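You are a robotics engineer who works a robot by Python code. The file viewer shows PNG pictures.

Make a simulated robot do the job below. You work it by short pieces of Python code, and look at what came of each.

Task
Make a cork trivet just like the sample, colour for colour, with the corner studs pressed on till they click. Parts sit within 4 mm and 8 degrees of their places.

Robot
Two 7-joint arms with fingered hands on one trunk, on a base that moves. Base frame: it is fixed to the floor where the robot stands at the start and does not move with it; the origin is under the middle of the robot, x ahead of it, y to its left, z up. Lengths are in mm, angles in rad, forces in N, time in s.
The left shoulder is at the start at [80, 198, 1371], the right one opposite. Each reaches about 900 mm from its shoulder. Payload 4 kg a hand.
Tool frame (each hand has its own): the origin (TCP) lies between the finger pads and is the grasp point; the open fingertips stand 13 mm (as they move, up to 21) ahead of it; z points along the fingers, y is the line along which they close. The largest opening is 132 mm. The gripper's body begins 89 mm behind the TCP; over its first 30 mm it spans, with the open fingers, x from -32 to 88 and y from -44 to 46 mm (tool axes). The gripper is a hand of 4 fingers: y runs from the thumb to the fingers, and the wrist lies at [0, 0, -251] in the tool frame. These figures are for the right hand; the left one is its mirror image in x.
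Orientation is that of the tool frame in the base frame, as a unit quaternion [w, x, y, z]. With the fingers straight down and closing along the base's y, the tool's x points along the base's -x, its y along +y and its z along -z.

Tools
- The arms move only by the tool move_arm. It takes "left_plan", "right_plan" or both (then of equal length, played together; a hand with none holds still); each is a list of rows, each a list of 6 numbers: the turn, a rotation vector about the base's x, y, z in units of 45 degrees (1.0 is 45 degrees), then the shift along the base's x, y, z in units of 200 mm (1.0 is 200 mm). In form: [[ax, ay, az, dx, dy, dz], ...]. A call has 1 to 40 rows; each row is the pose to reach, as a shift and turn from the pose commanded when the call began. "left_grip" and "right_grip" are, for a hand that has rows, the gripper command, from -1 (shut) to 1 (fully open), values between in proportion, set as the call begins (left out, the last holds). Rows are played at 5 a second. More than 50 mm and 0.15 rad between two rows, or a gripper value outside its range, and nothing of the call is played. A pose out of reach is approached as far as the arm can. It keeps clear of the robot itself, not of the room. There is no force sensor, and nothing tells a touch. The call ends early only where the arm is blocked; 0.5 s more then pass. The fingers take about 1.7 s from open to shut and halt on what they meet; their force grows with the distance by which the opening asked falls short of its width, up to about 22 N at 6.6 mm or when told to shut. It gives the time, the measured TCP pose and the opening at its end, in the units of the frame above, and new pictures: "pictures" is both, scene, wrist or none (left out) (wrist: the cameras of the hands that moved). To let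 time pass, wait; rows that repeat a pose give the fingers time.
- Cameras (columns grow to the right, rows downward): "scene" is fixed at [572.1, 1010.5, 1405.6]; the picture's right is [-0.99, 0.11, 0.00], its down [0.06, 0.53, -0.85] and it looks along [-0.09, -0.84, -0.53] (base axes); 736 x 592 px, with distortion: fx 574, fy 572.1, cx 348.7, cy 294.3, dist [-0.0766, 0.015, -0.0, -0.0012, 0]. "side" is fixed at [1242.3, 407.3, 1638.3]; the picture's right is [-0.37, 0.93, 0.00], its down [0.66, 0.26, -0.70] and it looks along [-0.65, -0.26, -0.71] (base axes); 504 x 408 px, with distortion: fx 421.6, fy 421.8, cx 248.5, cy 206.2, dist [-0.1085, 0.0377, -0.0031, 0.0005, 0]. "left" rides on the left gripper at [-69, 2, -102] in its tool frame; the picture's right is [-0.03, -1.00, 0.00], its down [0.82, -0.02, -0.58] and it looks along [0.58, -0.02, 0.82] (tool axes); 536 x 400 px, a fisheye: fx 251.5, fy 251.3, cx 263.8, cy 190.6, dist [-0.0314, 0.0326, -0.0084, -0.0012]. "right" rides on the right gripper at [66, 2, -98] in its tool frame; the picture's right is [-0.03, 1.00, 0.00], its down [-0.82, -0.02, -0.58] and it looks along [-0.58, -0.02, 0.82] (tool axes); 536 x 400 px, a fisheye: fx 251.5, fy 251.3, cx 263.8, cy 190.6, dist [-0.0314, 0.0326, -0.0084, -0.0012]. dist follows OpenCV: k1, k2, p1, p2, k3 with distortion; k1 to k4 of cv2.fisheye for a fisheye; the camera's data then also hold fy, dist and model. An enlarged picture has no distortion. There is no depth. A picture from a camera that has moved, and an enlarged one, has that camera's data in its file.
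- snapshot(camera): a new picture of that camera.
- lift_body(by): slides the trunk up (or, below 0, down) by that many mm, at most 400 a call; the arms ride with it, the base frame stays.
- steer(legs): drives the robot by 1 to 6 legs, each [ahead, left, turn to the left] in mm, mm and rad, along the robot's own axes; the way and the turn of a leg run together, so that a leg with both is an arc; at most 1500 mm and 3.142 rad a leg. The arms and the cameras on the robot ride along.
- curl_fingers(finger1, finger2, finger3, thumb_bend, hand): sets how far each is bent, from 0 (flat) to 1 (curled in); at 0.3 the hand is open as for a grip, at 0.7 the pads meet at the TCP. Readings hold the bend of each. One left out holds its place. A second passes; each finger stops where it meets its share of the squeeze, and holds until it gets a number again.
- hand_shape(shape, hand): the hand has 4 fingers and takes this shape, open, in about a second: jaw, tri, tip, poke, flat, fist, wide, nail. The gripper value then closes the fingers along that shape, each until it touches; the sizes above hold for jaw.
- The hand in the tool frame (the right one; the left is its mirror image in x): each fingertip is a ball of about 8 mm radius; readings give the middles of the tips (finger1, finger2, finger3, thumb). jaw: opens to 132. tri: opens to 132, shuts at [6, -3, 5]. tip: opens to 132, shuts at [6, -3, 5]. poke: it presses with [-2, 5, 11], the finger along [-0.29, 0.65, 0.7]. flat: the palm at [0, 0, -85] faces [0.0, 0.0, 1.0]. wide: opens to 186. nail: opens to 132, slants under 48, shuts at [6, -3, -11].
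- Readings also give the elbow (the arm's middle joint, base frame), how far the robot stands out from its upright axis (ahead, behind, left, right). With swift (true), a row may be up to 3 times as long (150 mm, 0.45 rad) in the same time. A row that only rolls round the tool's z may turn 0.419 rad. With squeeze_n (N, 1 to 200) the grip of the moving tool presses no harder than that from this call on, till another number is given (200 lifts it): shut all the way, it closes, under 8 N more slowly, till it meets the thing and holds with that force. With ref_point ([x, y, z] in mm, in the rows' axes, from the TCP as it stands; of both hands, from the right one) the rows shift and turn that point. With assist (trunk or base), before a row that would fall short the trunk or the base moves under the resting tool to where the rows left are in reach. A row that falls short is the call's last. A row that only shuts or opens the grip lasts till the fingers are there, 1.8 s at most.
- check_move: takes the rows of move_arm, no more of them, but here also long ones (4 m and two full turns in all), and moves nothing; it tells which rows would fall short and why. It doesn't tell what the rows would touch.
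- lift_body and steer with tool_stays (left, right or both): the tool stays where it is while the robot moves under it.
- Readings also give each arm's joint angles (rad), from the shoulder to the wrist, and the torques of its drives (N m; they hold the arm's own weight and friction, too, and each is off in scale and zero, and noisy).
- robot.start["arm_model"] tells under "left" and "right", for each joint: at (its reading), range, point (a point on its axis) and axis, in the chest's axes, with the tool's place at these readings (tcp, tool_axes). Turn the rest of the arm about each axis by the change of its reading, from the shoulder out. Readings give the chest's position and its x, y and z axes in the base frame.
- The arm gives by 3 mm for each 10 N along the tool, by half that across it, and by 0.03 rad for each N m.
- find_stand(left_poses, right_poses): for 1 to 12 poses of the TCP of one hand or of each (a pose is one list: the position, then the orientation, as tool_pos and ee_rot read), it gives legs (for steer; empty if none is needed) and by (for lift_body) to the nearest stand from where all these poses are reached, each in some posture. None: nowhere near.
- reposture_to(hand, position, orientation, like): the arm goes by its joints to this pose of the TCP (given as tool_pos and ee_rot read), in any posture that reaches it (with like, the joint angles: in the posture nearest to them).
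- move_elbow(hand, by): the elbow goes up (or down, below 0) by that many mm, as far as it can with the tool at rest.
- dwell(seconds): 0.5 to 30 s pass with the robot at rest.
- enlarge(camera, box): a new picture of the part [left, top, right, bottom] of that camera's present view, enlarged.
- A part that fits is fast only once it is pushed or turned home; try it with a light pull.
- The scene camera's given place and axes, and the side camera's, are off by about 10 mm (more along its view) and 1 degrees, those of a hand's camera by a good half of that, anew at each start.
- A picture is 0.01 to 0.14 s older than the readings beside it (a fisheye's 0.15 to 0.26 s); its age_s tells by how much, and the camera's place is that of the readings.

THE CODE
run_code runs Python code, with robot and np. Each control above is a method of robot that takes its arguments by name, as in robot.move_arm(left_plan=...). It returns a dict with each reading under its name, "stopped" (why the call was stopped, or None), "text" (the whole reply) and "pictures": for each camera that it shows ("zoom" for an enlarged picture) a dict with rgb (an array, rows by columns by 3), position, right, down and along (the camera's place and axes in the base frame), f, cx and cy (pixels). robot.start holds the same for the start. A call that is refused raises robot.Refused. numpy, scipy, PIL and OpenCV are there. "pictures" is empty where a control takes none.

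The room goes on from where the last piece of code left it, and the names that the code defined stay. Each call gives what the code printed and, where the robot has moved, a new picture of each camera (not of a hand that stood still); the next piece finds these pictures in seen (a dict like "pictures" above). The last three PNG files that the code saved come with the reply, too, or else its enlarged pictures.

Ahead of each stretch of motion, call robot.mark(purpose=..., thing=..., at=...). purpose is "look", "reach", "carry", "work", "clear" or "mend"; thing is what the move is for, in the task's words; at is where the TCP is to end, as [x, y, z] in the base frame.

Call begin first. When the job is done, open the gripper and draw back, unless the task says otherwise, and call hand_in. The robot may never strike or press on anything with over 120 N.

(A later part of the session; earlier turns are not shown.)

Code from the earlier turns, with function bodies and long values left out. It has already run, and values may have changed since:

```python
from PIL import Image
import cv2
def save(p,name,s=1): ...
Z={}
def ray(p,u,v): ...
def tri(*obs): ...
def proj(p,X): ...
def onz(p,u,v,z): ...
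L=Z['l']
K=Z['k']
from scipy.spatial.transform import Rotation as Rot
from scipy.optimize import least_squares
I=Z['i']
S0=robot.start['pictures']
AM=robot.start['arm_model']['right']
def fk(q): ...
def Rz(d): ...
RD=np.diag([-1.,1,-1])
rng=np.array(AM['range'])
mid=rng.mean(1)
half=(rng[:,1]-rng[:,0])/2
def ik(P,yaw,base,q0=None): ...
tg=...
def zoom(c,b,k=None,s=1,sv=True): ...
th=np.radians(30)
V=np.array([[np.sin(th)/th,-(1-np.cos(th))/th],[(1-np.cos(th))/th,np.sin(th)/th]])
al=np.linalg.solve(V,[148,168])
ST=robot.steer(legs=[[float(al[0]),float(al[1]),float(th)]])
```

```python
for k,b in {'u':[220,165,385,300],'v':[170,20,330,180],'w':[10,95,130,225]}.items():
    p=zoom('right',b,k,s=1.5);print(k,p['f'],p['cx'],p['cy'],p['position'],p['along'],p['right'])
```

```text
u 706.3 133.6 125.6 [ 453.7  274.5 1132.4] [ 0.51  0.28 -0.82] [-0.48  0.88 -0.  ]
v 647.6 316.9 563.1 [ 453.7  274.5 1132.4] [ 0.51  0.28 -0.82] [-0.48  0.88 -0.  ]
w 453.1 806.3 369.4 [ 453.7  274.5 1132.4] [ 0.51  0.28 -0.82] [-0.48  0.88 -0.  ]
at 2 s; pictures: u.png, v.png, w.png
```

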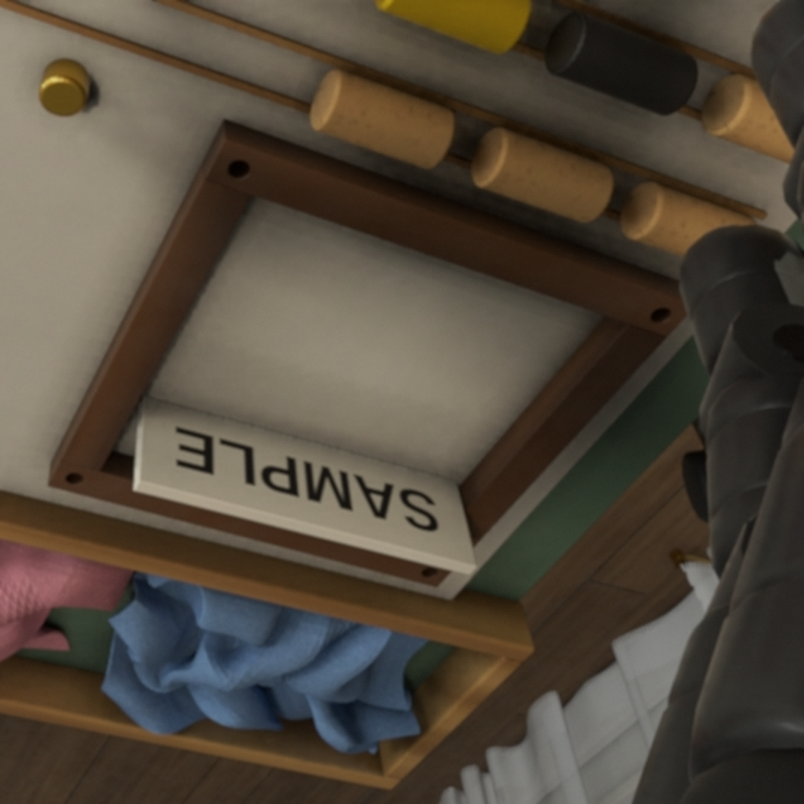

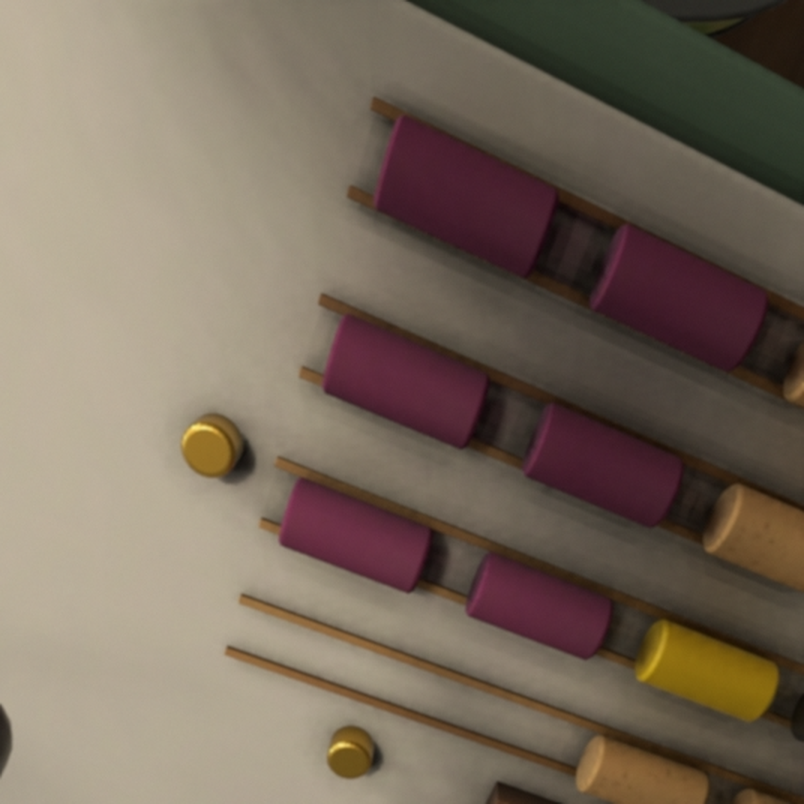

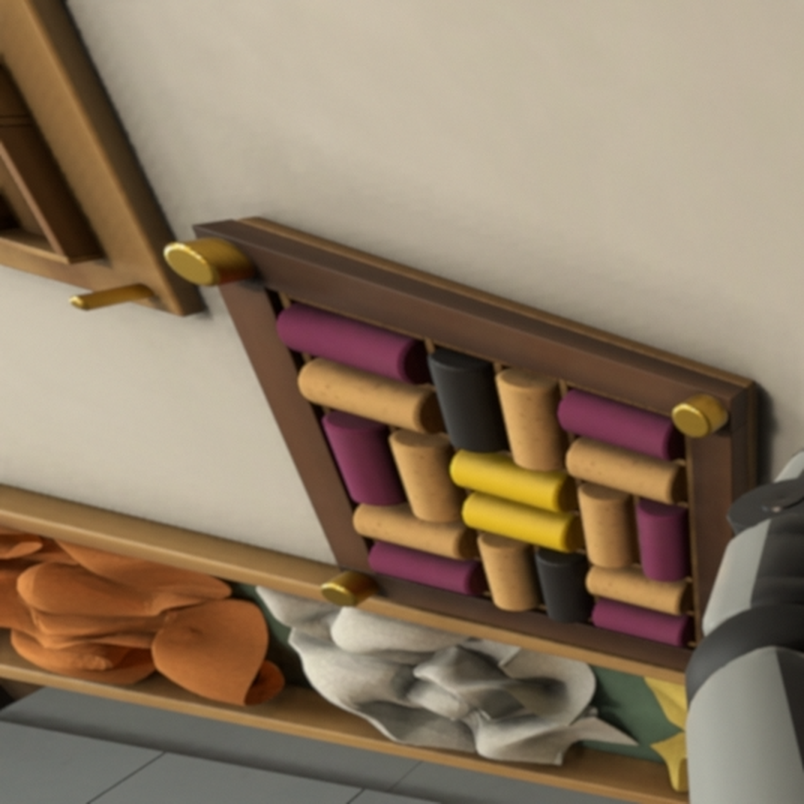

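```python
def RQ(q): return Rot.from_quat([q[1],q[2],q[3],q[0]]).as_matrix()
def tips(S=None):
    S=S or ST
    return np.array(S['right_tool_pos'])+np.array(S['right_fingertips'])@RQ(S['right_ee_rot']).T
def sphere_pts(p,C,r,n=40):
    d=C-p['position'];D=np.linalg.norm(d);d/=D
    a=np.cross(d,[0.3,0.2,1]);a/=np.linalg.norm(a);b=np.cross(d,a)
    t=np.linspace(0,2*np.pi,n);rr=r*np.sqrt(1-r*r/D/D)
    return C-d*r*r/D+rr*(np.outer(np.cos(t),a)+np.outer(np.sin(t),b))
def draw(p,lines,name,s=1.5,gam=1.0,col=(0,255,0)):
    im=(255*(p['rgb']/255.)**gam).astype(np.uint8)
    im=cv2.resize(im,None,fx=s,fy=s,interpolation=cv2.INTER_CUBIC)
    for Ln in lines:
        c=col
        if isinstance(Ln,tuple): Ln,c=Ln
        uv=(proj(p,Ln)+0.5)*s-0.5
        if np.abs(uv).max()>1e4: continue
        cv2.polylines(im,[np.round(uv*16).astype(np.int32)],False,c,1,cv2.LINE_AA,4)
    if name: Image.fromarray(im).save(name)
    return im
T=tips()
p=zoom('scene',[285,200,405,300],'ft_scene',sv=False);draw(p,[sphere_pts(p,c,8) for c in T],'x1.png',1.3,0.6)
p=zoom('side',[280,125,370,195],'ft_side',sv=False);draw(p,[sphere_pts(p,c,8) for c in T],'x2.png',1.8,0.6)
p1=zoom('right',[100,140,190,230],'ft_r1',sv=False);a=draw(p1,[sphere_pts(p1,c,8) for c in T],None,1.2,0.6)
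p2=zoom('right',[350,138,440,228],'ft_r2',sv=False);b=draw(p2,[sphere_pts(p2,c,8) for c in T],None,1.2,0.6)
Image.fromarray(np.hstack([a,b])).save('x3.png')
for k in ['ft_scene','ft_side','ft_r1','ft_r2']: print(k,proj(Z[k],T))
```

```text
ft_scene [[577.16 416.41]
 [452.04 464.59]
 [ 91.47 223.6 ]
 [213.72 186.9 ]]
ft_side [[425.21 199.72]
 [455.23 255.45]
 [ 94.98 293.22]
 [ 73.41 234.6 ]]
ft_r1 [[1627.39   80.73]
 [1518.6   363.15]
 [ 271.72  385.2 ]
 [ 149.69   99.86]]
ft_r2 [[  333.92   103.57]
 [  231.74   368.82]
 [ -939.31   389.52]
 [-1053.91   121.54]]
at 2 s; pictures: x1.png, x2.png, x3.png
```

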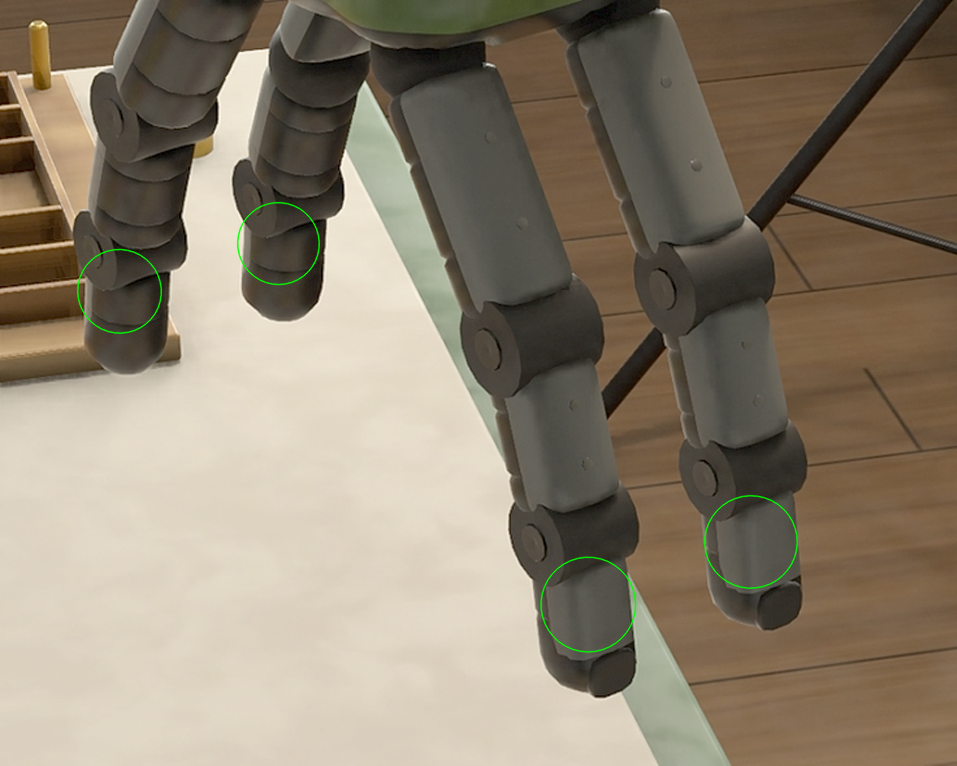

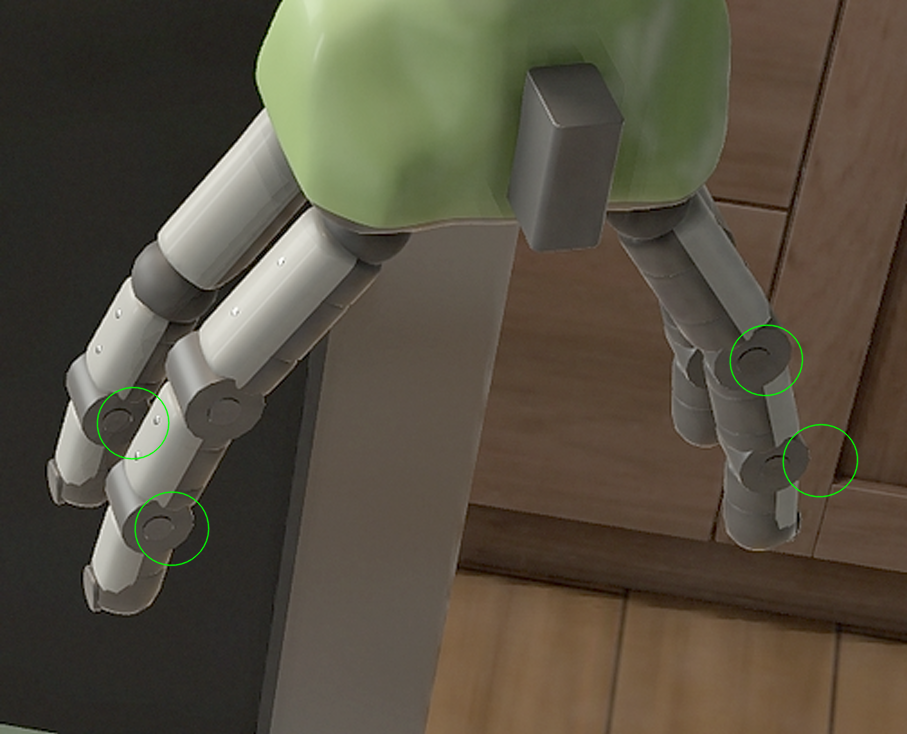

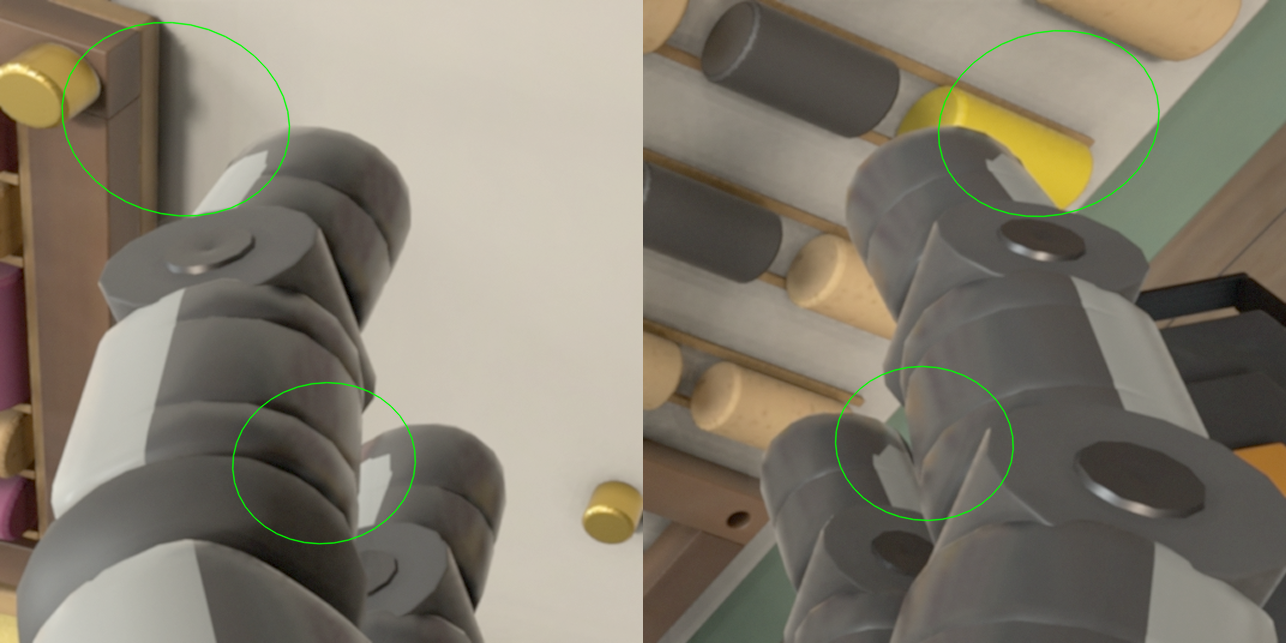

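```python
def ds(u,v,s): return ((u+0.5)/s-0.5,(v+0.5)/s-0.5)
for k in 'abcdefghijklmnopqr': Z[k]['pose']=0
for k in ['u','v','w','ft_r1','ft_r2']: Z[k]['pose']=1
OBS=[]  # picture, name, u, v, sigma px
def ob(k,d,s=1,sig=1.5):
    for n,(u,v) in d.items(): OBS.append((k,n,*ds(u,v,s),sig))
ob('a',{'s--':(578,115),'s-+':(618,342),'s+-':(120,168),'s++':(96,411),'So++':(73,461),'So-+':(651,386)})
ob('d',{'s--':(181,52),'s-+':(429,101),'s+-':(69,262),'s++':(345,326),'So-+':(447,107),'So+-':(52,284)})
ob('b',{'p--':(524,172),'p-+':(598,344),'p+-':(114,217),'p++':(142,399),'st0':(633,236),'To++':(127,461),'To-+':(628,402),'To+-':(99,257),'Tw++':(169,408),'Tw-+':(571,361),'Tw+-':(142,247),'Tw--':(507,208),'Tb++':(128,475),'Tb-+':(629,418)})
ob('e',{'p--':(192,73),'p-+':(432,113),'p+-':(59,256),'p++':(323,305),'st0':(277,65),'To-+':(453,131),'To+-':(51,289),'To++':(337,344),'Tw-+':(415,135),'Tw+-':(88,260),'Tw--':(201,98)})
ob('c',{'st1':(417,77),'st2':(324,147),'st3':(156,136)},sig=1)
ob('f',{'st1':(103,81),'st2':(151,149),'st3':(88,235)},sig=1)
ob('fr_scene',{'h--':(571,67.5),'h-+':(629.5,406),'h+-':(131.5,136.5),'h++':(96.5,506.5),'Fo--':(591,50),'Fo+-':(109,124),'Fo++':(65,536),'Fo-+':(661,424),'Fb-+':(662,449),'Fb++':(72,563),'Fi-+':(600,393),'Fi++':(126,480),'Fi--':(553,85),'Fi+-':(154,147),'sg0':(234,84),'sg1':(234,389)},sig=1)
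ob('fr_side',{'h--':(129.5,65),'h-+':(388,119.5),'h+-':(93.5,286.5),'h++':(387,356.5),'Fo--':(118,52),'Fo-+':(403,112),'Fo+-':(75,298),'Fo++':(404,376),'st2':(38,43),'sg0':(133,203),'sg1':(382,255)},sig=1)
ob('u',{'h--':(238,168),'h-+':(660,315),'h+-':(73,478),'st2':(63,94),'Fb--':(225,120)},1.5,1)
ob('v',{'st1':(209,450),'st2':(349,757),'r0a':(373,103),'r1a':(349,191),'r2a':(320,299),'r3a':(301,372),'r4a':(277,462),'r5a':(261,523),'r6a':(240,599),'r7a':(226,651)},1.5,1)
ob('l',{'r0a':(152,94),'r1a':(141,140),'r2a':(125,204),'r3a':(113,253),'r4a':(97,321),'r5a':(84,373),'r6a':(67,445),'r7a':(53,499),'st1':(35,288),'st2':(233,569)},1.5,1.5)
ob('j',{'st1':(188,76),'r1a':(443,101),'r3a':(293,124),'r5a':(140,147),'r6a':(51,161)})
ob('k',{'r7b':(103,509),'r6b':(178,493),'r5b':(280,471),'r4b':(353,456),'r3b':(451,435),'r2b':(523,420),'r1b':(619,400),'r0b':(689,385)})
ob('w',{'s--':(190,263),'s-+':(692,417),'s+-':(340,592),'p++':(73,303)},1.5,1.5)
ob('h',{'s--':(61,212),'s-+':(398,179),'s+-':(92,377)},1,1.5)
ob('r',{'p-+':(512,201),'p++':(693,742),'Tb-+':(563,61),'To++':(738,680),'Tw++':(646,686),'To-+':(558,98)},1.5,2)
ob('g',{'p+-':(176,416)},1,1.5)
TIP={0:tips(robot.start),1:tips(ST)}
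TL0=np.array(robot.start['left_tool_pos'])+np.array(robot.start['left_fingertips'])@RQ(robot.start['left_ee_rot']).T
ob('ft_scene',{'t1_0':(755,584),'t1_1':(588,650),'t1_2':(126,333),'t1_3':(283,280)},1.3,2.5)
ob('ft_side',{'t1_0':(707,411),'t1_1':(761,515),'t1_2':(125,579),'t1_3':(83,471)},1.8,2)
ob('o',{'t0_0':(423,533),'t0_1':(322,536),'t0_2':(265,402),'t0_3':(359,398)},1,2.5)
ob('n',{'t0_0':(558,484),'t0_1':(519,535),'t0_2':(166,453)},1.5,2)
ob('m',{'tl_0':(350,530),'tl_1':(453,521),'tl_2':(277,290),'tl_3':(192,296)},1,5)
SIL=[]
def sil(k,pose,i,pts,s,off=0):
    for u,v in pts: SIL.append((k,pose,i,*ds(u-off,v,s)))
sil('ft_r1',1,3,[(310,127),(350,137),(390,168),(410,210)],1.2);sil('ft_r1',1,2,[(425,425),(460,433),(490,458),(504,495)],1.2)
sil('ft_r2',1,0,[(945,126),(905,135),(868,163),(847,205)],1.2,643);sil('ft_r2',1,1,[(838,414),(805,422),(777,445),(762,480)],1.2,643)
POSE={0:(np.array(robot.start['right_tool_pos']),RQ(robot.start['right_ee_rot'])),1:(np.array(ST['right_tool_pos']),RQ(ST['right_ee_rot']))}
PAR={'scene':([0]*6,[8,8,8,.015,.015,.015]),'side':([0]*6,[8,8,8,.015,.015,.015]),'he':([0]*6,[5,5,5,.009,.009,.009]),
 'pose0':([0]*6,[3,3,1,.003,.003,.005]),'pose1':([0]*6,[1,1,1,.003,.003,.003]),
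 'z0':([812],[50]),'F':([689,460,7],[99,99,9]),'T':([653,-209,8],[99,99,9]),'S':([758,39,7],[99,99,9]),'Rk':([455,228,7],[99,99,9]),
 's':([88],[5]),'o':([97],[5]),'fi':([80],[5]),'g':([79],[5]),'hF':([15],[5]),'hp':([8],[5]),'hw':([11],[5]),'hpin':([23],[5]),'hs':([13],[5]),'rp':([47.5,10,310,2.5],[5,3,20,.5]),
 'st0':([534,-276],[99,99]),'st1':([540,217],[99,99]),'st2':([616,298],[99,99]),'st3':([746,270],[99,99]),'sg0':([742,393,859],[99]*3),'sg1':([722,542,859],[99]*3),'rtip':([8],[0.3])}
def loc(P,o,x,y,z): 
    a=P[o];return Rz(a[2])@np.array([x,y,0.])+[a[0],a[1],P['z0'][0]+z]
def posec(P,i):
    t,R=POSE[i];d=P['pose%d'%i];return t+d[:3],Rot.from_rotvec(d[3:]).as_matrix()@R
FT={0:np.array(robot.start['right_fingertips']),1:np.array(ST['right_fingertips'])}
def point(P,n):
    g=lambda k:P[k][0]
    if n[:2] in('st',): return np.r_[P[n],g('z0')+g('hs')]
    if n[:2]=='sg': return P[n]
    if n[:2]=='tl': return TL0[int(n[3])]+P['pose0'][:3]
    if n[0]=='t':
        i,j=map(int,n[1:].split('_'));t,R=posec(P,i);return t+R@FT[i][j]
    if n[0]=='r':
        i=int(n[1]);rp=P['rp'];return loc(P,'Rk',(i//2)*rp[0]+(rp[1] if i%2 else -rp[1]),rp[2] if n[2]=='b' else 0,rp[3])
    sx,sy=[1 if c=='+' else -1 for c in n[-2:]];k=n[:-2]
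    o,r,z={'s':('S',g('s'),g('hp')+g('hF')+g('hs')),'So':('S',g('o'),g('hp')+g('hF')),'p':('T',g('s'),g('hp')+g('hpin')),'To':('T',g('o'),g('hp')),'Tb':('T',g('o'),0),'Tw':('T',g('g'),g('hp')+g('hw')),
       'h':('F',g('s'),g('hF')),'Fo':('F',g('o'),g('hF')),'Fi':('F',g('fi'),g('hF')),'Fb':('F',g('o'),0)}[k]
    return loc(P,o,sx*r,sy*r,z)
def cor(p,P=None,usepose=True):
    P=P or PP;q=dict(p);c=p['cam'];M=np.c_[p['right'],p['down'],p['along']]
    if c=='right':
        Rt=RQ(p['tcp'][1]);t=p['tcp'][0];d=P['he']
        pl=Rt.T@(p['position']-t)+d[:3];Ml=Rot.from_rotvec(d[3:]).as_matrix()@Rt.T@M
        if usepose and 'pose' in p: t,Rt=posec(P,p['pose'])
        pos=t+Rt@pl;M=Rt@Ml
    else:
        d=P[c];pos=p['position']+d[:3];M=Rot.from_rotvec(d[3:]).as_matrix()@M
    q['position']=pos;q['right'],q['down'],q['along']=M.T
    return q
def unpack(x):
    P={};i=0
    for k,(v,s) in PAR.items(): P[k]=x[i:i+len(v)];i+=len(v)
    return P
def BA(show=True):
    global PP
    x0=np.concatenate([v for v,s in PAR.values()]).astype(float);sg=np.concatenate([s for v,s in PAR.values()]).astype(float)
    def res(y):
        P=unpack(x0+y*sg);C={};X={};r=[]
        for k,n,u,v,s in OBS:
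            if k not in C: C[k]=cor(Z[k],P)
            if n not in X: X[n]=point(P,n)
            r+=list((proj(C[k],X[n])[0]-[u,v])/s)
        for k,i,j,u,v in SIL:
            if k not in C: C[k]=cor(Z[k],P)
            o,d=ray(C[k],u,v);r.append((np.linalg.norm(np.cross(point(P,'t%d_%d'%(i,j))-o,d))-P['rtip'][0])/0.6)
        return np.r_[r,y]
    s=least_squares(res,np.zeros(len(x0)),loss='soft_l1',f_scale=2,max_nfev=40)
    PP=unpack(x0+s.x*sg);E=unpack(np.sqrt(np.diag(np.linalg.inv(s.jac.T@s.jac)))*sg)
    if show:
        for k in PP: print(k,np.round(PP[k],4).tolist() if k in('scene','side','he') or k[:4]=='pose' else np.round(PP[k],2).tolist(),'+-',np.round(E[k][:3],1))
        r=s.fun[:2*len(OBS)].reshape(-1,2);print('rms',np.sqrt((r**2).mean()))
        for o,e in zip(OBS,r):
            if np.abs(e).max()>2.2: print('  out',o[:2],e*o[4])
        print('sil',s.fun[2*len(OBS):2*len(OBS)+len(SIL)]*0.6)
BA()
```

```text
scene [-2.1547, 3.5202, 12.0156, 0.0009, -0.0071, 0.0009] +- [1.9 1.7 1.4]
side [3.6111, 3.8284, 11.8345, 0.0051, 0.0084, -0.0039] +- [2.3 2.5 2.1]
he [16.5135, -2.4535, -12.5103, -0.0061, -0.0047, -0.0036] +- [0.5 0.5 0.6]
pose0 [-0.5882, 2.8877, -0.6338, -0.0, -0.0003, -0.0019] +- [1.3 1.3 0.8]
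pose1 [0.0434, -0.423, 0.2958, -0.004, -0.0021, 0.0019] +- [0.9 1.  0.8]
z0 [834.49] +- [0.9]
F [689.34, 471.68, 6.47] +- [1.2 1.1 0.1]
T [654.6, -193.72, 8.28] +- [1.4 1.5 0.1]
S [757.75, 51.65, 7.39] +- [1.2 1.4 0.2]
Rk [454.39, 238.05, 7.5] +- [1.  1.1 0.1]
s [87.21] +- [0.2]
o [96.4] +- [0.2]
fi [78.62] +- [0.2]
g [77.45] +- [0.3]
hF [13.5] +- [0.3]
hp [8.32] +- [0.4]
hw [10.33] +- [0.5]
hpin [21.32] +- [0.4]
hs [12.31] +- [0.3]
rp [46.79, 9.91, 305.96, 2.34] +- [0.1 0.1 0.6]
st0 [536.38, -258.14] +- [1.6 1.9]
st1 [540.91, 230.77] +- [1.  1.1]
st2 [615.98, 310.58] +- [1.1 1.1]
st3 [745.63, 281.95] +- [1.3 1.4]
sg0 [739.78, 403.79, 878.9] +- [1.2 1.2 1.1]
sg1 [719.61, 551.66, 878.77] +- [1.3 1.2 1.1]
rtip [7.95] +- [0.2]
rms 0.7282218259013222
  out ('b', 'Tb++') [0.44 6.7 ]
  out ('r', 'To-+') [ 0.11 -8.18]
sil [ 0.31 -0.21 -0.62 -0.44  0.4  -0.12 -0.56 -0.47  1.2   0.85  0.26 -0.05 -0.25 -0.36 -0.24  0.45]
at 2 s; pictures: none, as the robot has not moved
```

```python
def yaw_of(q):
    R=RQ(q);return np.degrees(np.arctan2(-R[1,0],-R[0,0]))
CMD={'p':np.array(ST['right_tool_pos'],float),'R':RQ(ST['right_ee_rot']),'yaw':yaw_of(ST['right_ee_rot']),'tilt':np.zeros(2)}
LOG=[]
def Rof(yaw,tilt): return Rot.from_rotvec([tilt[0],tilt[1],0]).as_matrix()@Rz(yaw)@RD
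def path(wps,blend=40,vmax=44,acc=16,v0=10,v1=8,slow0=0,slow1=0,wmax=7.8):
    # wps: list of (x,y,z,yaw); rounded corners, smooth speed; returns one pose a row
    W=[np.r_[CMD['p'],CMD['yaw']]]+[np.array(w,float) for w in wps]
    pts=[W[0]]
    for i in range(1,len(W)-1):
        a,b,c=W[i-1],W[i],W[i+1];la=np.linalg.norm((b-a)[:3]);lc=np.linalg.norm((c-b)[:3])
        bl=blend[i-1] if isinstance(blend,(list,tuple)) else blend
        ba,bc=bl if isinstance(bl,tuple) else (bl,bl)
        A=b+(a-b)*min(ba/max(la,1e-6),0.5 if i>1 else 1);C=b+(c-b)*min(bc/max(lc,1e-6),0.5 if i<len(W)-2 else 1)
        for t in np.linspace(0,1,30): pts.append((1-t)**2*A+2*t*(1-t)*b+t*t*C)
    pts.append(W[-1]);pts=np.array(pts)
    d=np.maximum(np.linalg.norm(np.diff(pts[:,:3],axis=0),axis=1),np.abs(np.diff(pts[:,3]))*vmax/wmax)+1e-6
    s=np.r_[0,np.cumsum(d)];Ltot=s[-1]
    ss=np.linspace(0,Ltot,800)
    v=np.minimum(vmax,np.minimum(np.sqrt(v0**2+2*acc*np.maximum(ss-slow0,0)),np.sqrt(v1**2+2*acc*np.maximum(Ltot-ss-slow1,0))))
    t=np.r_[0,np.cumsum(np.diff(ss)/(0.5*(v[1:]+v[:-1])))];n=max(1,int(np.ceil(t[-1])))
    sk=np.interp(np.arange(1,n+1)*t[-1]/n,t,ss)
    return np.c_[[np.interp(sk,s,pts[:,j]) for j in range(4)]].T
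def rows_of(Pth,tilt=None):
    t0=CMD['tilt'];t1=t0 if tilt is None else np.array(tilt,float);rows=[];n=len(Pth)
    for i,w in enumerate(Pth):
        R=Rof(w[3],t0+(t1-t0)*(i+1)/n)
        rows.append([float(v) for v in np.r_[Rot.from_matrix(R@CMD['R'].T).as_rotvec()/(np.pi/4),(w[:3]-CMD['p'])/200]])
    return rows,t1
def play(Pth,width=None,tilt=None,quiet=False,**kw):
    global ST
    Pth=np.array(Pth,float);rows,t1=rows_of(Pth,tilt)
    if width is not None: kw['right_grip']=float(np.clip(width/66-1,-1,1))
    ST=robot.move_arm(right_plan=rows,**kw)
    CMD.update(p=Pth[-1,:3].copy(),yaw=Pth[-1,3],tilt=t1,R=Rof(Pth[-1,3],t1))
    LOG.append((dict(CMD),{k:v for k,v in ST.items() if k!='pictures'}))
    if not quiet or ST['stopped']: report(len(rows))
    if ST['stopped']: raise RuntimeError(ST['text'])
    return ST
def report(n=0):
    e=Rot.from_matrix(RQ(ST['right_ee_rot'])@CMD['R'].T).as_rotvec()
    print('t',ST['time'],'rows',n,'pos',ST['right_tool_pos'],'err',np.round(np.array(ST['right_tool_pos'])-CMD['p'],1),'rot err mrad',np.round(e*1000),'w',ST['right_width'],'stopped',ST['stopped'])
    print('   tips',ST['right_fingertips'],'q',ST['right_joint angles'])
def here(): return np.r_[CMD['p'],CMD['yaw']]
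def go(wps,width=None,tilt=None,quiet=False,kw={},**pk): return play(path(wps,**pk),width,tilt,quiet,**kw)
G=loc(PP,'F',0,-87.5,0);print(G,CMD)
tgt=[G[0],G[1],G[2]+68,PP['F'][2]]
Pth=path([[G[0]-15,G[1]-6,960,PP['F'][2]+2],tgt],blend=60)
print(robot.check_move(right_plan=rows_of(Pth)[0])['text'])
robot.mark(purpose='reach',thing='frame of the trivet',at=[float(v) for v in tgt[:3]])
play(Pth,width=30)
```

```text
[699.2  384.74 834.49] {'p': array([ 510.8,  307.2, 1034.3]), 'R': array([[-0.86, -0.51,  0.  ],
       [-0.51,  0.86,  0.  ],
       [-0.  ,  0.  , -1.  ]]), 'yaw': np.float64(30.379574339566755), 'tilt': array([0., 0.])}
every row is in reach
right fingertips at the last pose, as now bent (base frame): [[673.0, 453.0, 898.0], [709.0, 457.0, 898.0], [725.0, 310.0, 898.0], [689.0, 306.0, 898.0]]
t 4.5 rows 8 pos [698.5, 381.4, 902.5] err [-0.7 -3.3  0. ] rot err mrad [-4.  2. -5.] w 31.8 stopped None
   tips [[17.6, 15.1, 3.6], [-18.3, 15.1, 2.7], [-18.3, -14.8, 3.3], [17.7, -25.8, 4.5]] q [-0.202, 0.284, 0.689, 0.759, 2.393, 2.15, 1.445]
at 4 s; pictures: scene, right, side
```

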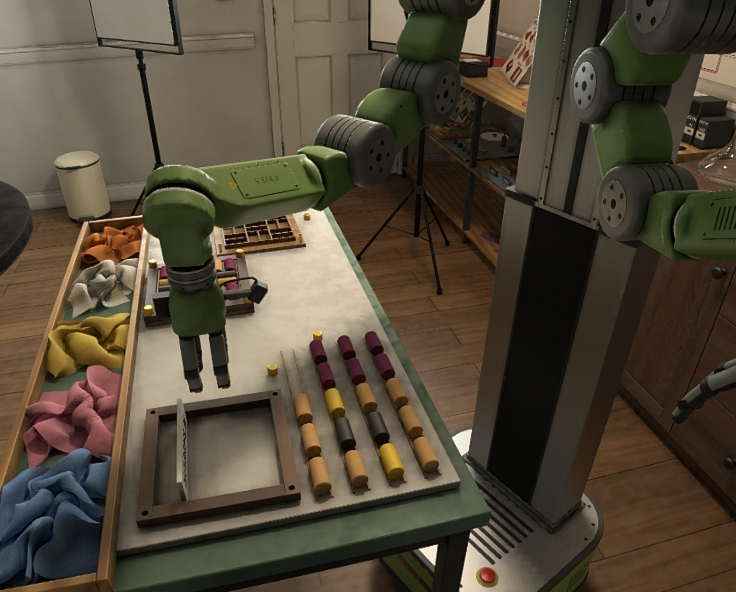

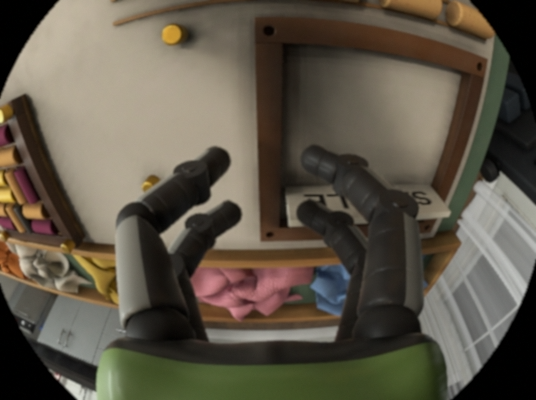

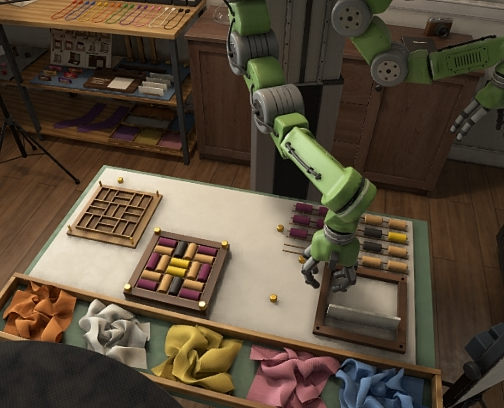

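```python
r=robot.snapshot(camera='right');print(r['text']);print(r.keys())
print(ST['text'])
```

```text
taken
dict_keys(['stopped', 'text', 'taken', 'pictures'])
time: 4.5
left_tool_pos: [117.3, 671.0, 985.7]
left_ee_rot: [0.0, -0.261, 0.965, 0.0]
left_width: 131.9
left_shape: jaw
left_bend: [0.3, 0.3, 0.3, 0.3]
left_fingertips: [[-17.6, 73.8, 5.5], [18.2, 74.0, 5.1], [17.3, -74.5, 4.4], [-17.5, -73.9, 4.9]]
left_joint angles: [1.042, -0.789, 1.372, 1.468, 1.883, 2.822, 2.41]
left_joint torques: [-1.13, 5.26, 13.62, 5.03, -0.06, -0.01, 0.03]
left_elbow: [115.5, 382.7, 1125.7]
right_tool_pos: [698.5, 381.4, 902.5]
right_ee_rot: [-0.001, -0.054, 0.999, -0.002]
right_width: 31.8
right_shape: jaw
right_bend: [0.67, 0.67, 0.67, 0.58]
right_fingertips: [[17.6, 15.1, 3.6], [-18.3, 15.1, 2.7], [-18.3, -14.8, 3.3], [17.7, -25.8, 4.5]]
right_joint angles: [-0.202, 0.284, 0.689, 0.759, 2.393, 2.15, 1.445]
right_joint torques: [-0.29, 15.35, 8.69, 6.7, 0.11, -0.05, -0.05]
right_elbow: [468.8, 177.5, 1139.5]
right joints allow a turn about the tool's z of: [1.571, -4.538]
trunk travel left (down, up): [-780.0, 60.0]
robot x, y, heading: [144.4, 168.1, 0.527]
stands out: [643.0, 275.0, 532.0, 277.0]
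chest position: [148.2, 171.1, 1368.2]
chest axes: [[0.8637, 0.504, -0.0018], [-0.504, 0.8637, -0.0007], [0.0012, 0.0015, 1.0]]
at 4 s; pictures: none, as the robot has not moved
```

```python
ST=robot.dwell(seconds=0.5);report();print(ST['right_bend'])
def newpose():
    i=max(POSE)+1;POSE[i]=(np.array(ST['right_tool_pos']),RQ(ST['right_ee_rot']));FT[i]=np.array(ST['right_fingertips'])
    PAR['pose%d'%i]=([0]*6,[1,1,1,.003,.003,.003]);PP['pose%d'%i]=np.zeros(6);return i
def sq(o,r,z,P=None): return np.array([loc(P or PP,o,a*r,b*r,z) for a,b in [(-1,-1),(1,-1),(1,1),(-1,1),(-1,-1)]])
def circ(C,r,n=24): t=np.linspace(0,2*np.pi,n);return np.array(C)+r*np.c_[np.cos(t),np.sin(t),0*t]
def framelines():
    g=lambda k:PP[k][0]
    return [sq('F',g('o'),g('hF')),sq('F',g('fi'),g('hF'))]+[circ(c,3.5) for c in sq('F',g('s'),g('hF'))[:4]]
def tipl(p): return [(sphere_pts(p,c,8),(255,80,80)) for c in tips()]
def box(c,X,half,asp=1.0):
    base=robot.snapshot(camera=c)['pictures'][c] if c=='right' else S0[c]
    q=dict(base);q['cam']=c
    if c=='right': q['tcp']=(np.array(ST['right_tool_pos']),np.array(ST['right_ee_rot']))
    u,v=proj(cor(q),X)[0];return [u-half*asp,v-half,u+half*asp,v+half]
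i=newpose();print(i)
p=zoom('right',[150,10,390,250],'p2_r',sv=False);p['pose']=i;q=cor(p);draw(q,framelines()+tipl(q),'x1.png',1.8,0.7)
p=zoom('scene',box('scene',[698,385,875],50,1.24),'p2_sc',sv=False);q=cor(p);draw(q,framelines()+tipl(q),'x2.png',1.3,0.6)
p=zoom('side',box('side',[698,385,880],34,1.24),'p2_sd',sv=False);q=cor(p);draw(q,framelines()+tipl(q),'x3.png',1.8,0.6)
```

```text
t 5.0 rows 0 pos [699.2, 381.0, 901.6] err [ 0.  -3.7 -0.9] rot err mrad [-2. -2. -3.] w 29.9 stopped None
   tips [[18.4, 22.3, 4.5], [-17.3, 22.2, 5.4], [-17.6, -21.8, 4.6], [17.9, -23.4, 5.3]] q [-0.201, 0.283, 0.686, 0.761, 2.396, 2.145, 1.447]
[0.62, 0.62, 0.62, 0.61]
2
at 5 s; pictures: scene, side, x1.png, x2.png, x3.png
```

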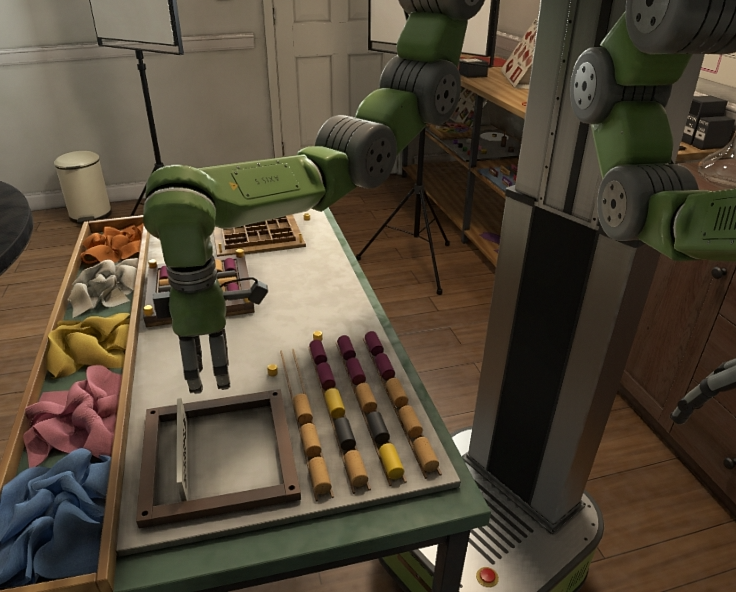

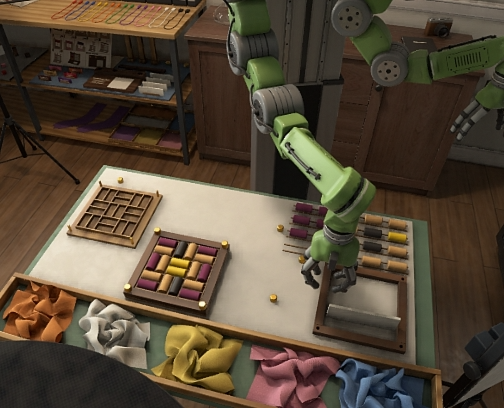

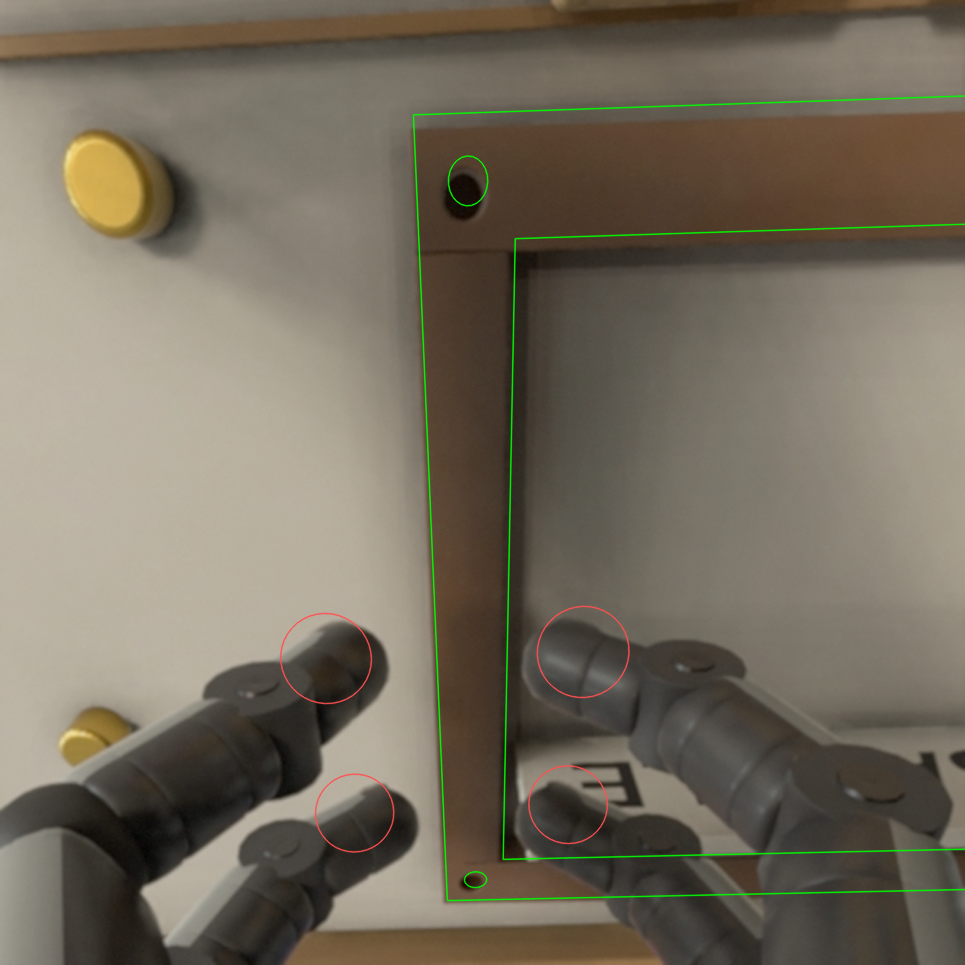

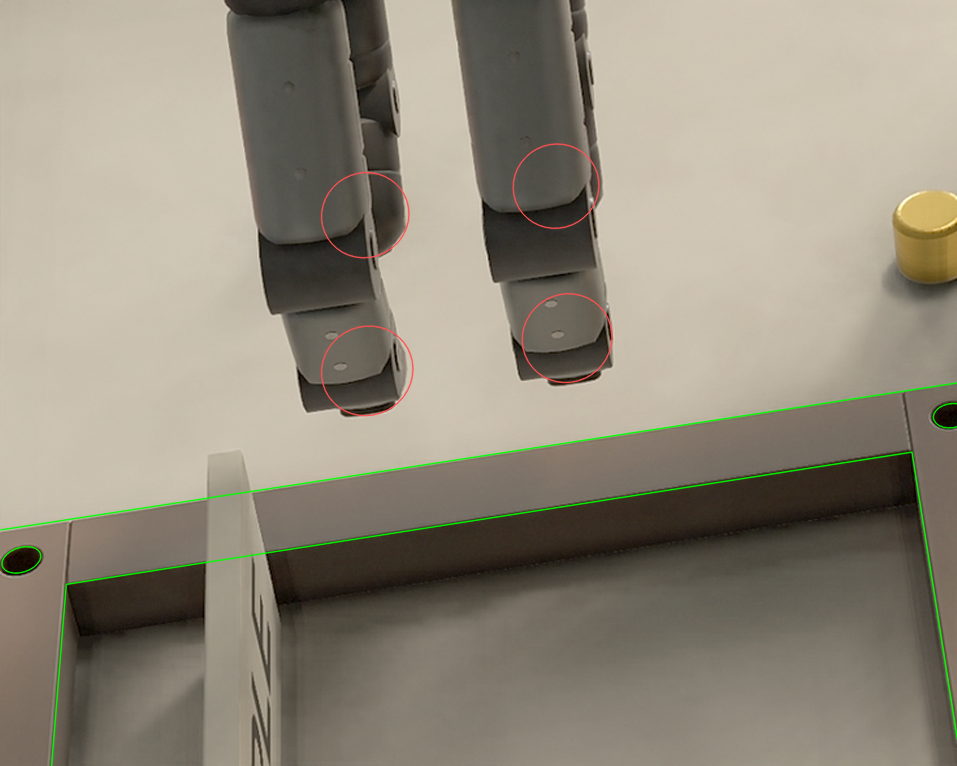

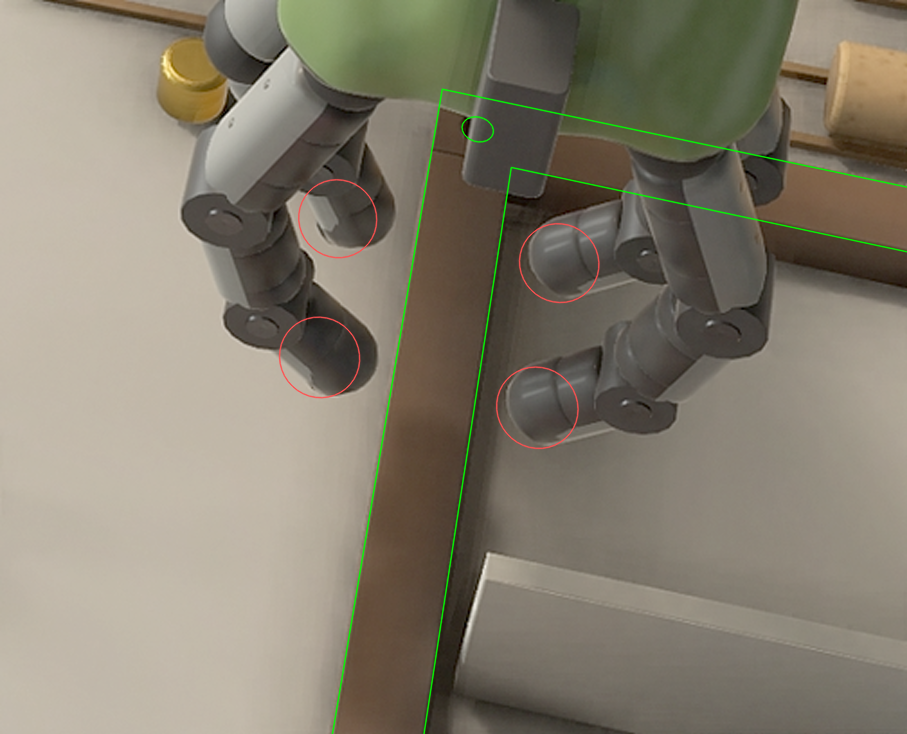

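```python
def ontoolx(k,u,v,s,x):
    q=cor(Z[k]);o,d=ray(q,*ds(u,v,s));t,R=posec(PP,Z[k].get('pose',max(POSE)));o=R.T@(o-t);d=R.T@d
    return o+d*(x-o[0])/d[0]
for n,(u,v) in {'f2 dist':(634,411),'f2 mid':(721,333),'f3 dist':(260,327),'f3 mid':(224,220)}.items(): print(n,ontoolx('p2_sd',u,v,1.8,-29))
for n,(u,v) in {'f2 tip':(543,405),'f3 tip':(339,356)}.items(): print(n,ontoolx('p2_sd',u,v,1.8,-18))
for n,(u,v) in {'f1 tip':(566,257),'th tip':(357,210)}.items(): print(n,ontoolx('p2_sd',u,v,1.8,18))
for n,(u,v) in {'f1 dist':(693,663),'f1 mid':(871,786),'th dist':(258,687)}.items(): print(n,ontoolx('p2_r',u,v,1.8,29))
for n,(u,v) in {'f1 tip':(566,663),'th tip':(345,664)}.items(): print(n,ontoolx('p2_r',u,v,1.8,18))
for n,(u,v) in {'f2 tip':(555,820),'f3 tip':(381,822)}.items(): print(n,ontoolx('p2_r',u,v,1.8,-18))
a=zoom('right',[170,120,370,260],'p2_r2',sv=False);a['pose']=2;q=cor(a);draw(q,framelines()+tipl(q),'x1.png',1.8,0.6)
a=zoom('right',[330,5,510,240],'p2_r3',sv=False);a['pose']=2;q=cor(a);draw(q,framelines()+tipl(q),'x2.png',1.8,0.6)
```

```text
f2 dist [-29.    39.01 -17.15]
f2 mid [-29.    50.12 -47.89]
f3 dist [-29.   -34.37 -17.05]
f3 mid [-29.   -44.95 -48.79]
f2 tip [-18.    23.23   3.16]
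f3 tip [-18.   -17.94   2.18]
f1 tip [18.   23.44  1.55]
th tip [ 18.   -19.75   1.2 ]
f1 dist [ 29.    33.56 -19.59]
f1 mid [ 29.   45.3 -48.3]
th dist [ 29.   -27.65 -23.47]
f1 tip [18.   19.03  1.3 ]
th tip [ 18.   -19.71   2.85]
f2 tip [-18.    19.21   1.3 ]
f3 tip [-18.   -16.15   1.86]
at 5 s; pictures: x1.png, x2.png
```

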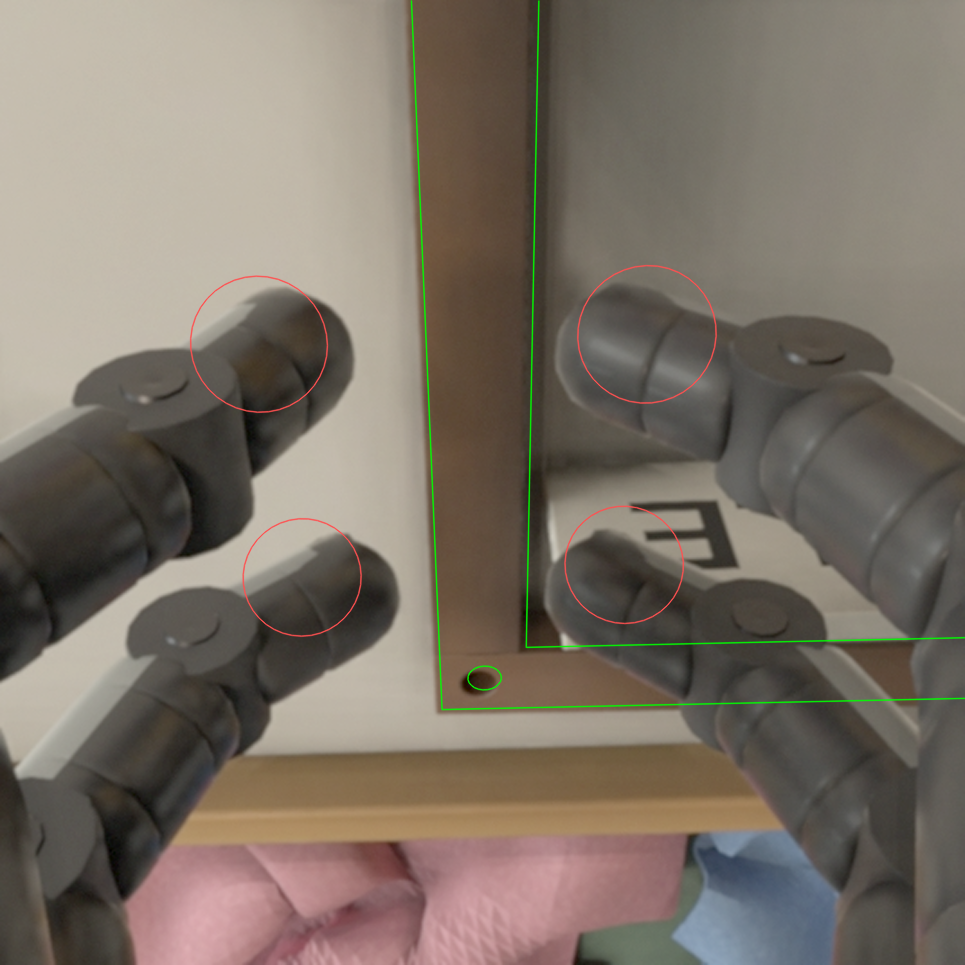

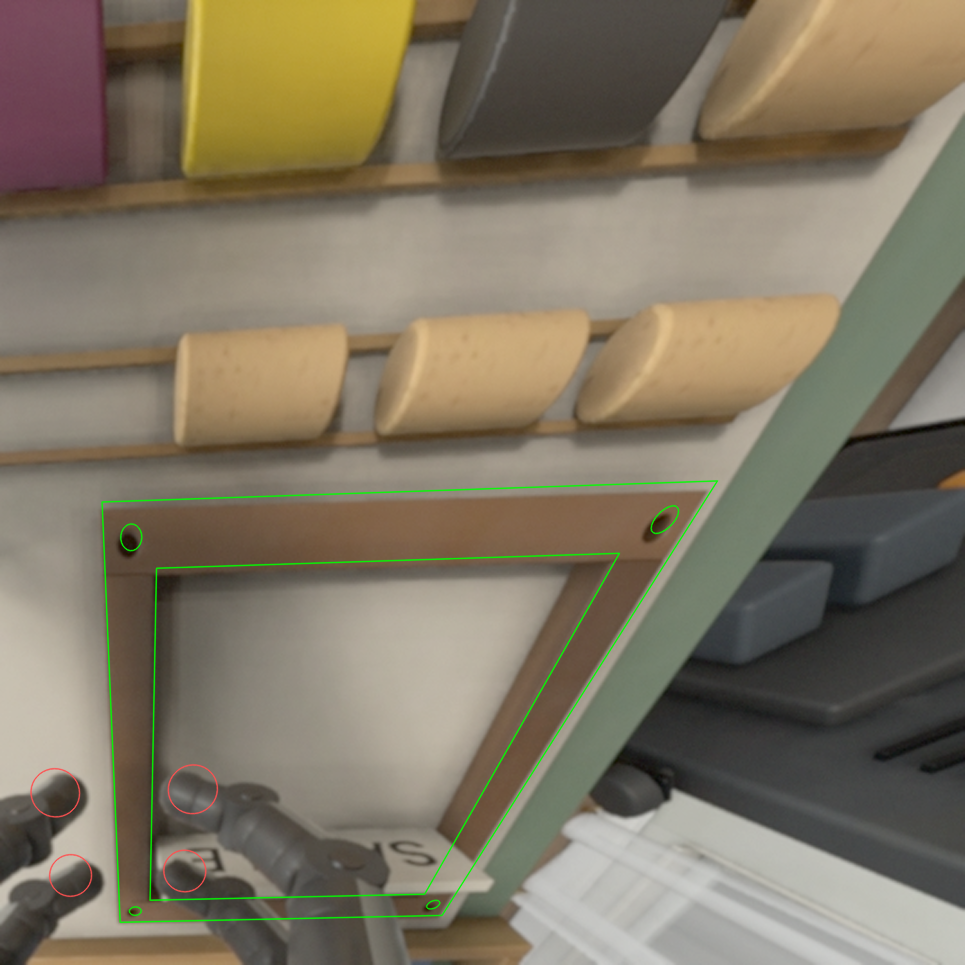

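```python
ob('p2_r',{'h--':(465,195),'Fo--':(411,128),'Fi--':(510,251),'st2':(103,184)},1.8,1.2)
ob('p2_r2',{'h+-':(480,684),'Fo+-':(436,712)},1.8,1.5)
ob('p2_r3',{'h--':(129,543),'h-+':(660,524),'Fo-+':(707,491)},1.8,1.2)
ob('p2_sd',{'t2_0':(566,257),'t2_1':(543,405),'t2_2':(339,356),'t2_3':(357,210)},1.8,2.5)
OBS[:]=[o for o in OBS if (o[0],o[1]) not in [('b','Tb++'),('r','To-+')]]
for i in (1,2): PAR['pose%d'%i]=([0]*6,[1.5,1.5,1.2,.003,.003,.003])
PAR['he']=([0]*6,[9,5,10,.009,.009,.009]);PAR['scene']=([0]*6,[10,14,14,.015,.015,.015]);PAR['side']=([0]*6,[14,10,14,.015,.015,.015])
BA()
t,R=posec(PP,2);G=loc(PP,'F',0,-87.5,0)
print('true hand',t,'bar rel hand (tool)',R.T@(G-t),'yaw diff',PP['F'][2]-np.degrees(np.arctan2(-R[1,0],-R[0,0])))
```

```text
scene [-1.0444, 3.6695, 12.2039, 0.0005, -0.0075, 0.0003] +- [1.9 1.7 1.4]
side [4.7455, 2.0911, 13.0307, 0.0055, 0.0077, -0.005] +- [2.2 2.4 2.1]
he [16.6147, -2.6156, -12.8614, -0.0058, -0.0045, -0.0036] +- [0.5 0.5 0.5]
pose0 [0.098, 2.358, -0.4355, -0.0003, -0.0003, -0.0024] +- [1.4 1.3 0.7]
pose1 [0.8007, -0.9822, 0.3543, -0.0035, -0.0021, 0.0015] +- [1.1 1.1 0.7]
z0 [834.26] +- [0.8]
F [690.45, 471.08, 6.41] +- [1.2 1.1 0.1]
T [655.23, -194.76, 8.26] +- [1.4 1.5 0.1]
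S [758.65, 50.63, 7.35] +- [1.2 1.3 0.2]
Rk [455.15, 237.29, 7.46] +- [1.1 1.1 0.1]
s [87.3] +- [0.2]
o [96.48] +- [0.2]
fi [78.69] +- [0.2]
g [77.51] +- [0.3]
hF [13.65] +- [0.3]
hp [8.47] +- [0.4]
hw [10.62] +- [0.4]
hpin [21.65] +- [0.4]
hs [12.44] +- [0.3]
rp [46.84, 9.92, 306.35, 2.42] +- [0.1 0.1 0.6]
st0 [536.86, -259.42] +- [1.7 1.9]
st1 [541.76, 229.95] +- [1.1 1.1]
st2 [617.3, 309.87] +- [1.1 1.1]
st3 [746.69, 280.97] +- [1.3 1.4]
sg0 [740.91, 402.95, 878.8] +- [1.2 1.2 1. ]
sg1 [720.81, 551.02, 878.63] +- [1.3 1.2 1. ]
rtip [7.86] +- [0.2]
pose2 [-0.8641, 0.2704, 0.0751, -0.0021, 0.0002, 0.0003] +- [1.1 1.1 0.8]
rms 0.6677116965724579
  out ('p2_sd', 't2_2') [-6.58 -2.83]
  out ('p2_sd', 't2_3') [-6.8   1.38]
sil [ 0.38 -0.28 -0.85 -0.7   0.41 -0.26 -0.81 -0.7   1.26  0.92  0.35  0.05 -0.25 -0.34 -0.16  0.6 ]
true hand [698.34 381.27 901.68] bar rel hand (tool) [-2.08  2.91 67.4 ] yaw diff 0.08063859375969784
at 5 s; pictures: none, as the robot has not moved
```

```python
d=G-t;h=here()
tgt=h+[d[0]-0.3,d[1],847.3-t[2],0]
robot.mark(purpose='reach',thing='frame of the trivet',at=[float(v) for v in tgt[:3]])
go([[tgt[0],tgt[1],885,tgt[3]],tgt],blend=10,vmax=20,v0=8,v1=5)
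play([here()],width=0)
print(ST['right_joint torques'])
p=zoom('side',box('side',[698,385,850],34,1.24),'tmp',sv=False);q=cor(p);draw(q,framelines()+tipl(q),'x3.png',1.8,0.6)
```

```text
t 6.9 rows 4 pos [699.9, 384.7, 850.8] err [-0.9 -2.9  2.7] rot err mrad [-2. -2. -3.] w 30.3 stopped None
   tips [[18.3, 22.9, 4.6], [-17.7, 23.0, 5.5], [-17.1, -23.3, 5.6], [17.9, -23.4, 5.3]] q [-0.204, 0.349, 0.518, 0.733, 2.505, 1.95, 1.56]
t 8.0 rows 1 pos [699.7, 384.7, 850.7] err [-1.1 -2.9  2.6] rot err mrad [-2. -2. -5.] w 15.1 stopped None
   tips [[17.4, 14.6, 5.2], [-18.5, 15.0, 4.8], [-18.1, -14.8, 5.4], [18.7, -15.1, 5.0]] q [-0.204, 0.351, 0.518, 0.733, 2.505, 1.95, 1.56]
[-0.51, 15.21, 8.52, 5.7, 0.09, -0.1, -0.06]
at 8 s; pictures: scene, right, side, x3.png
```

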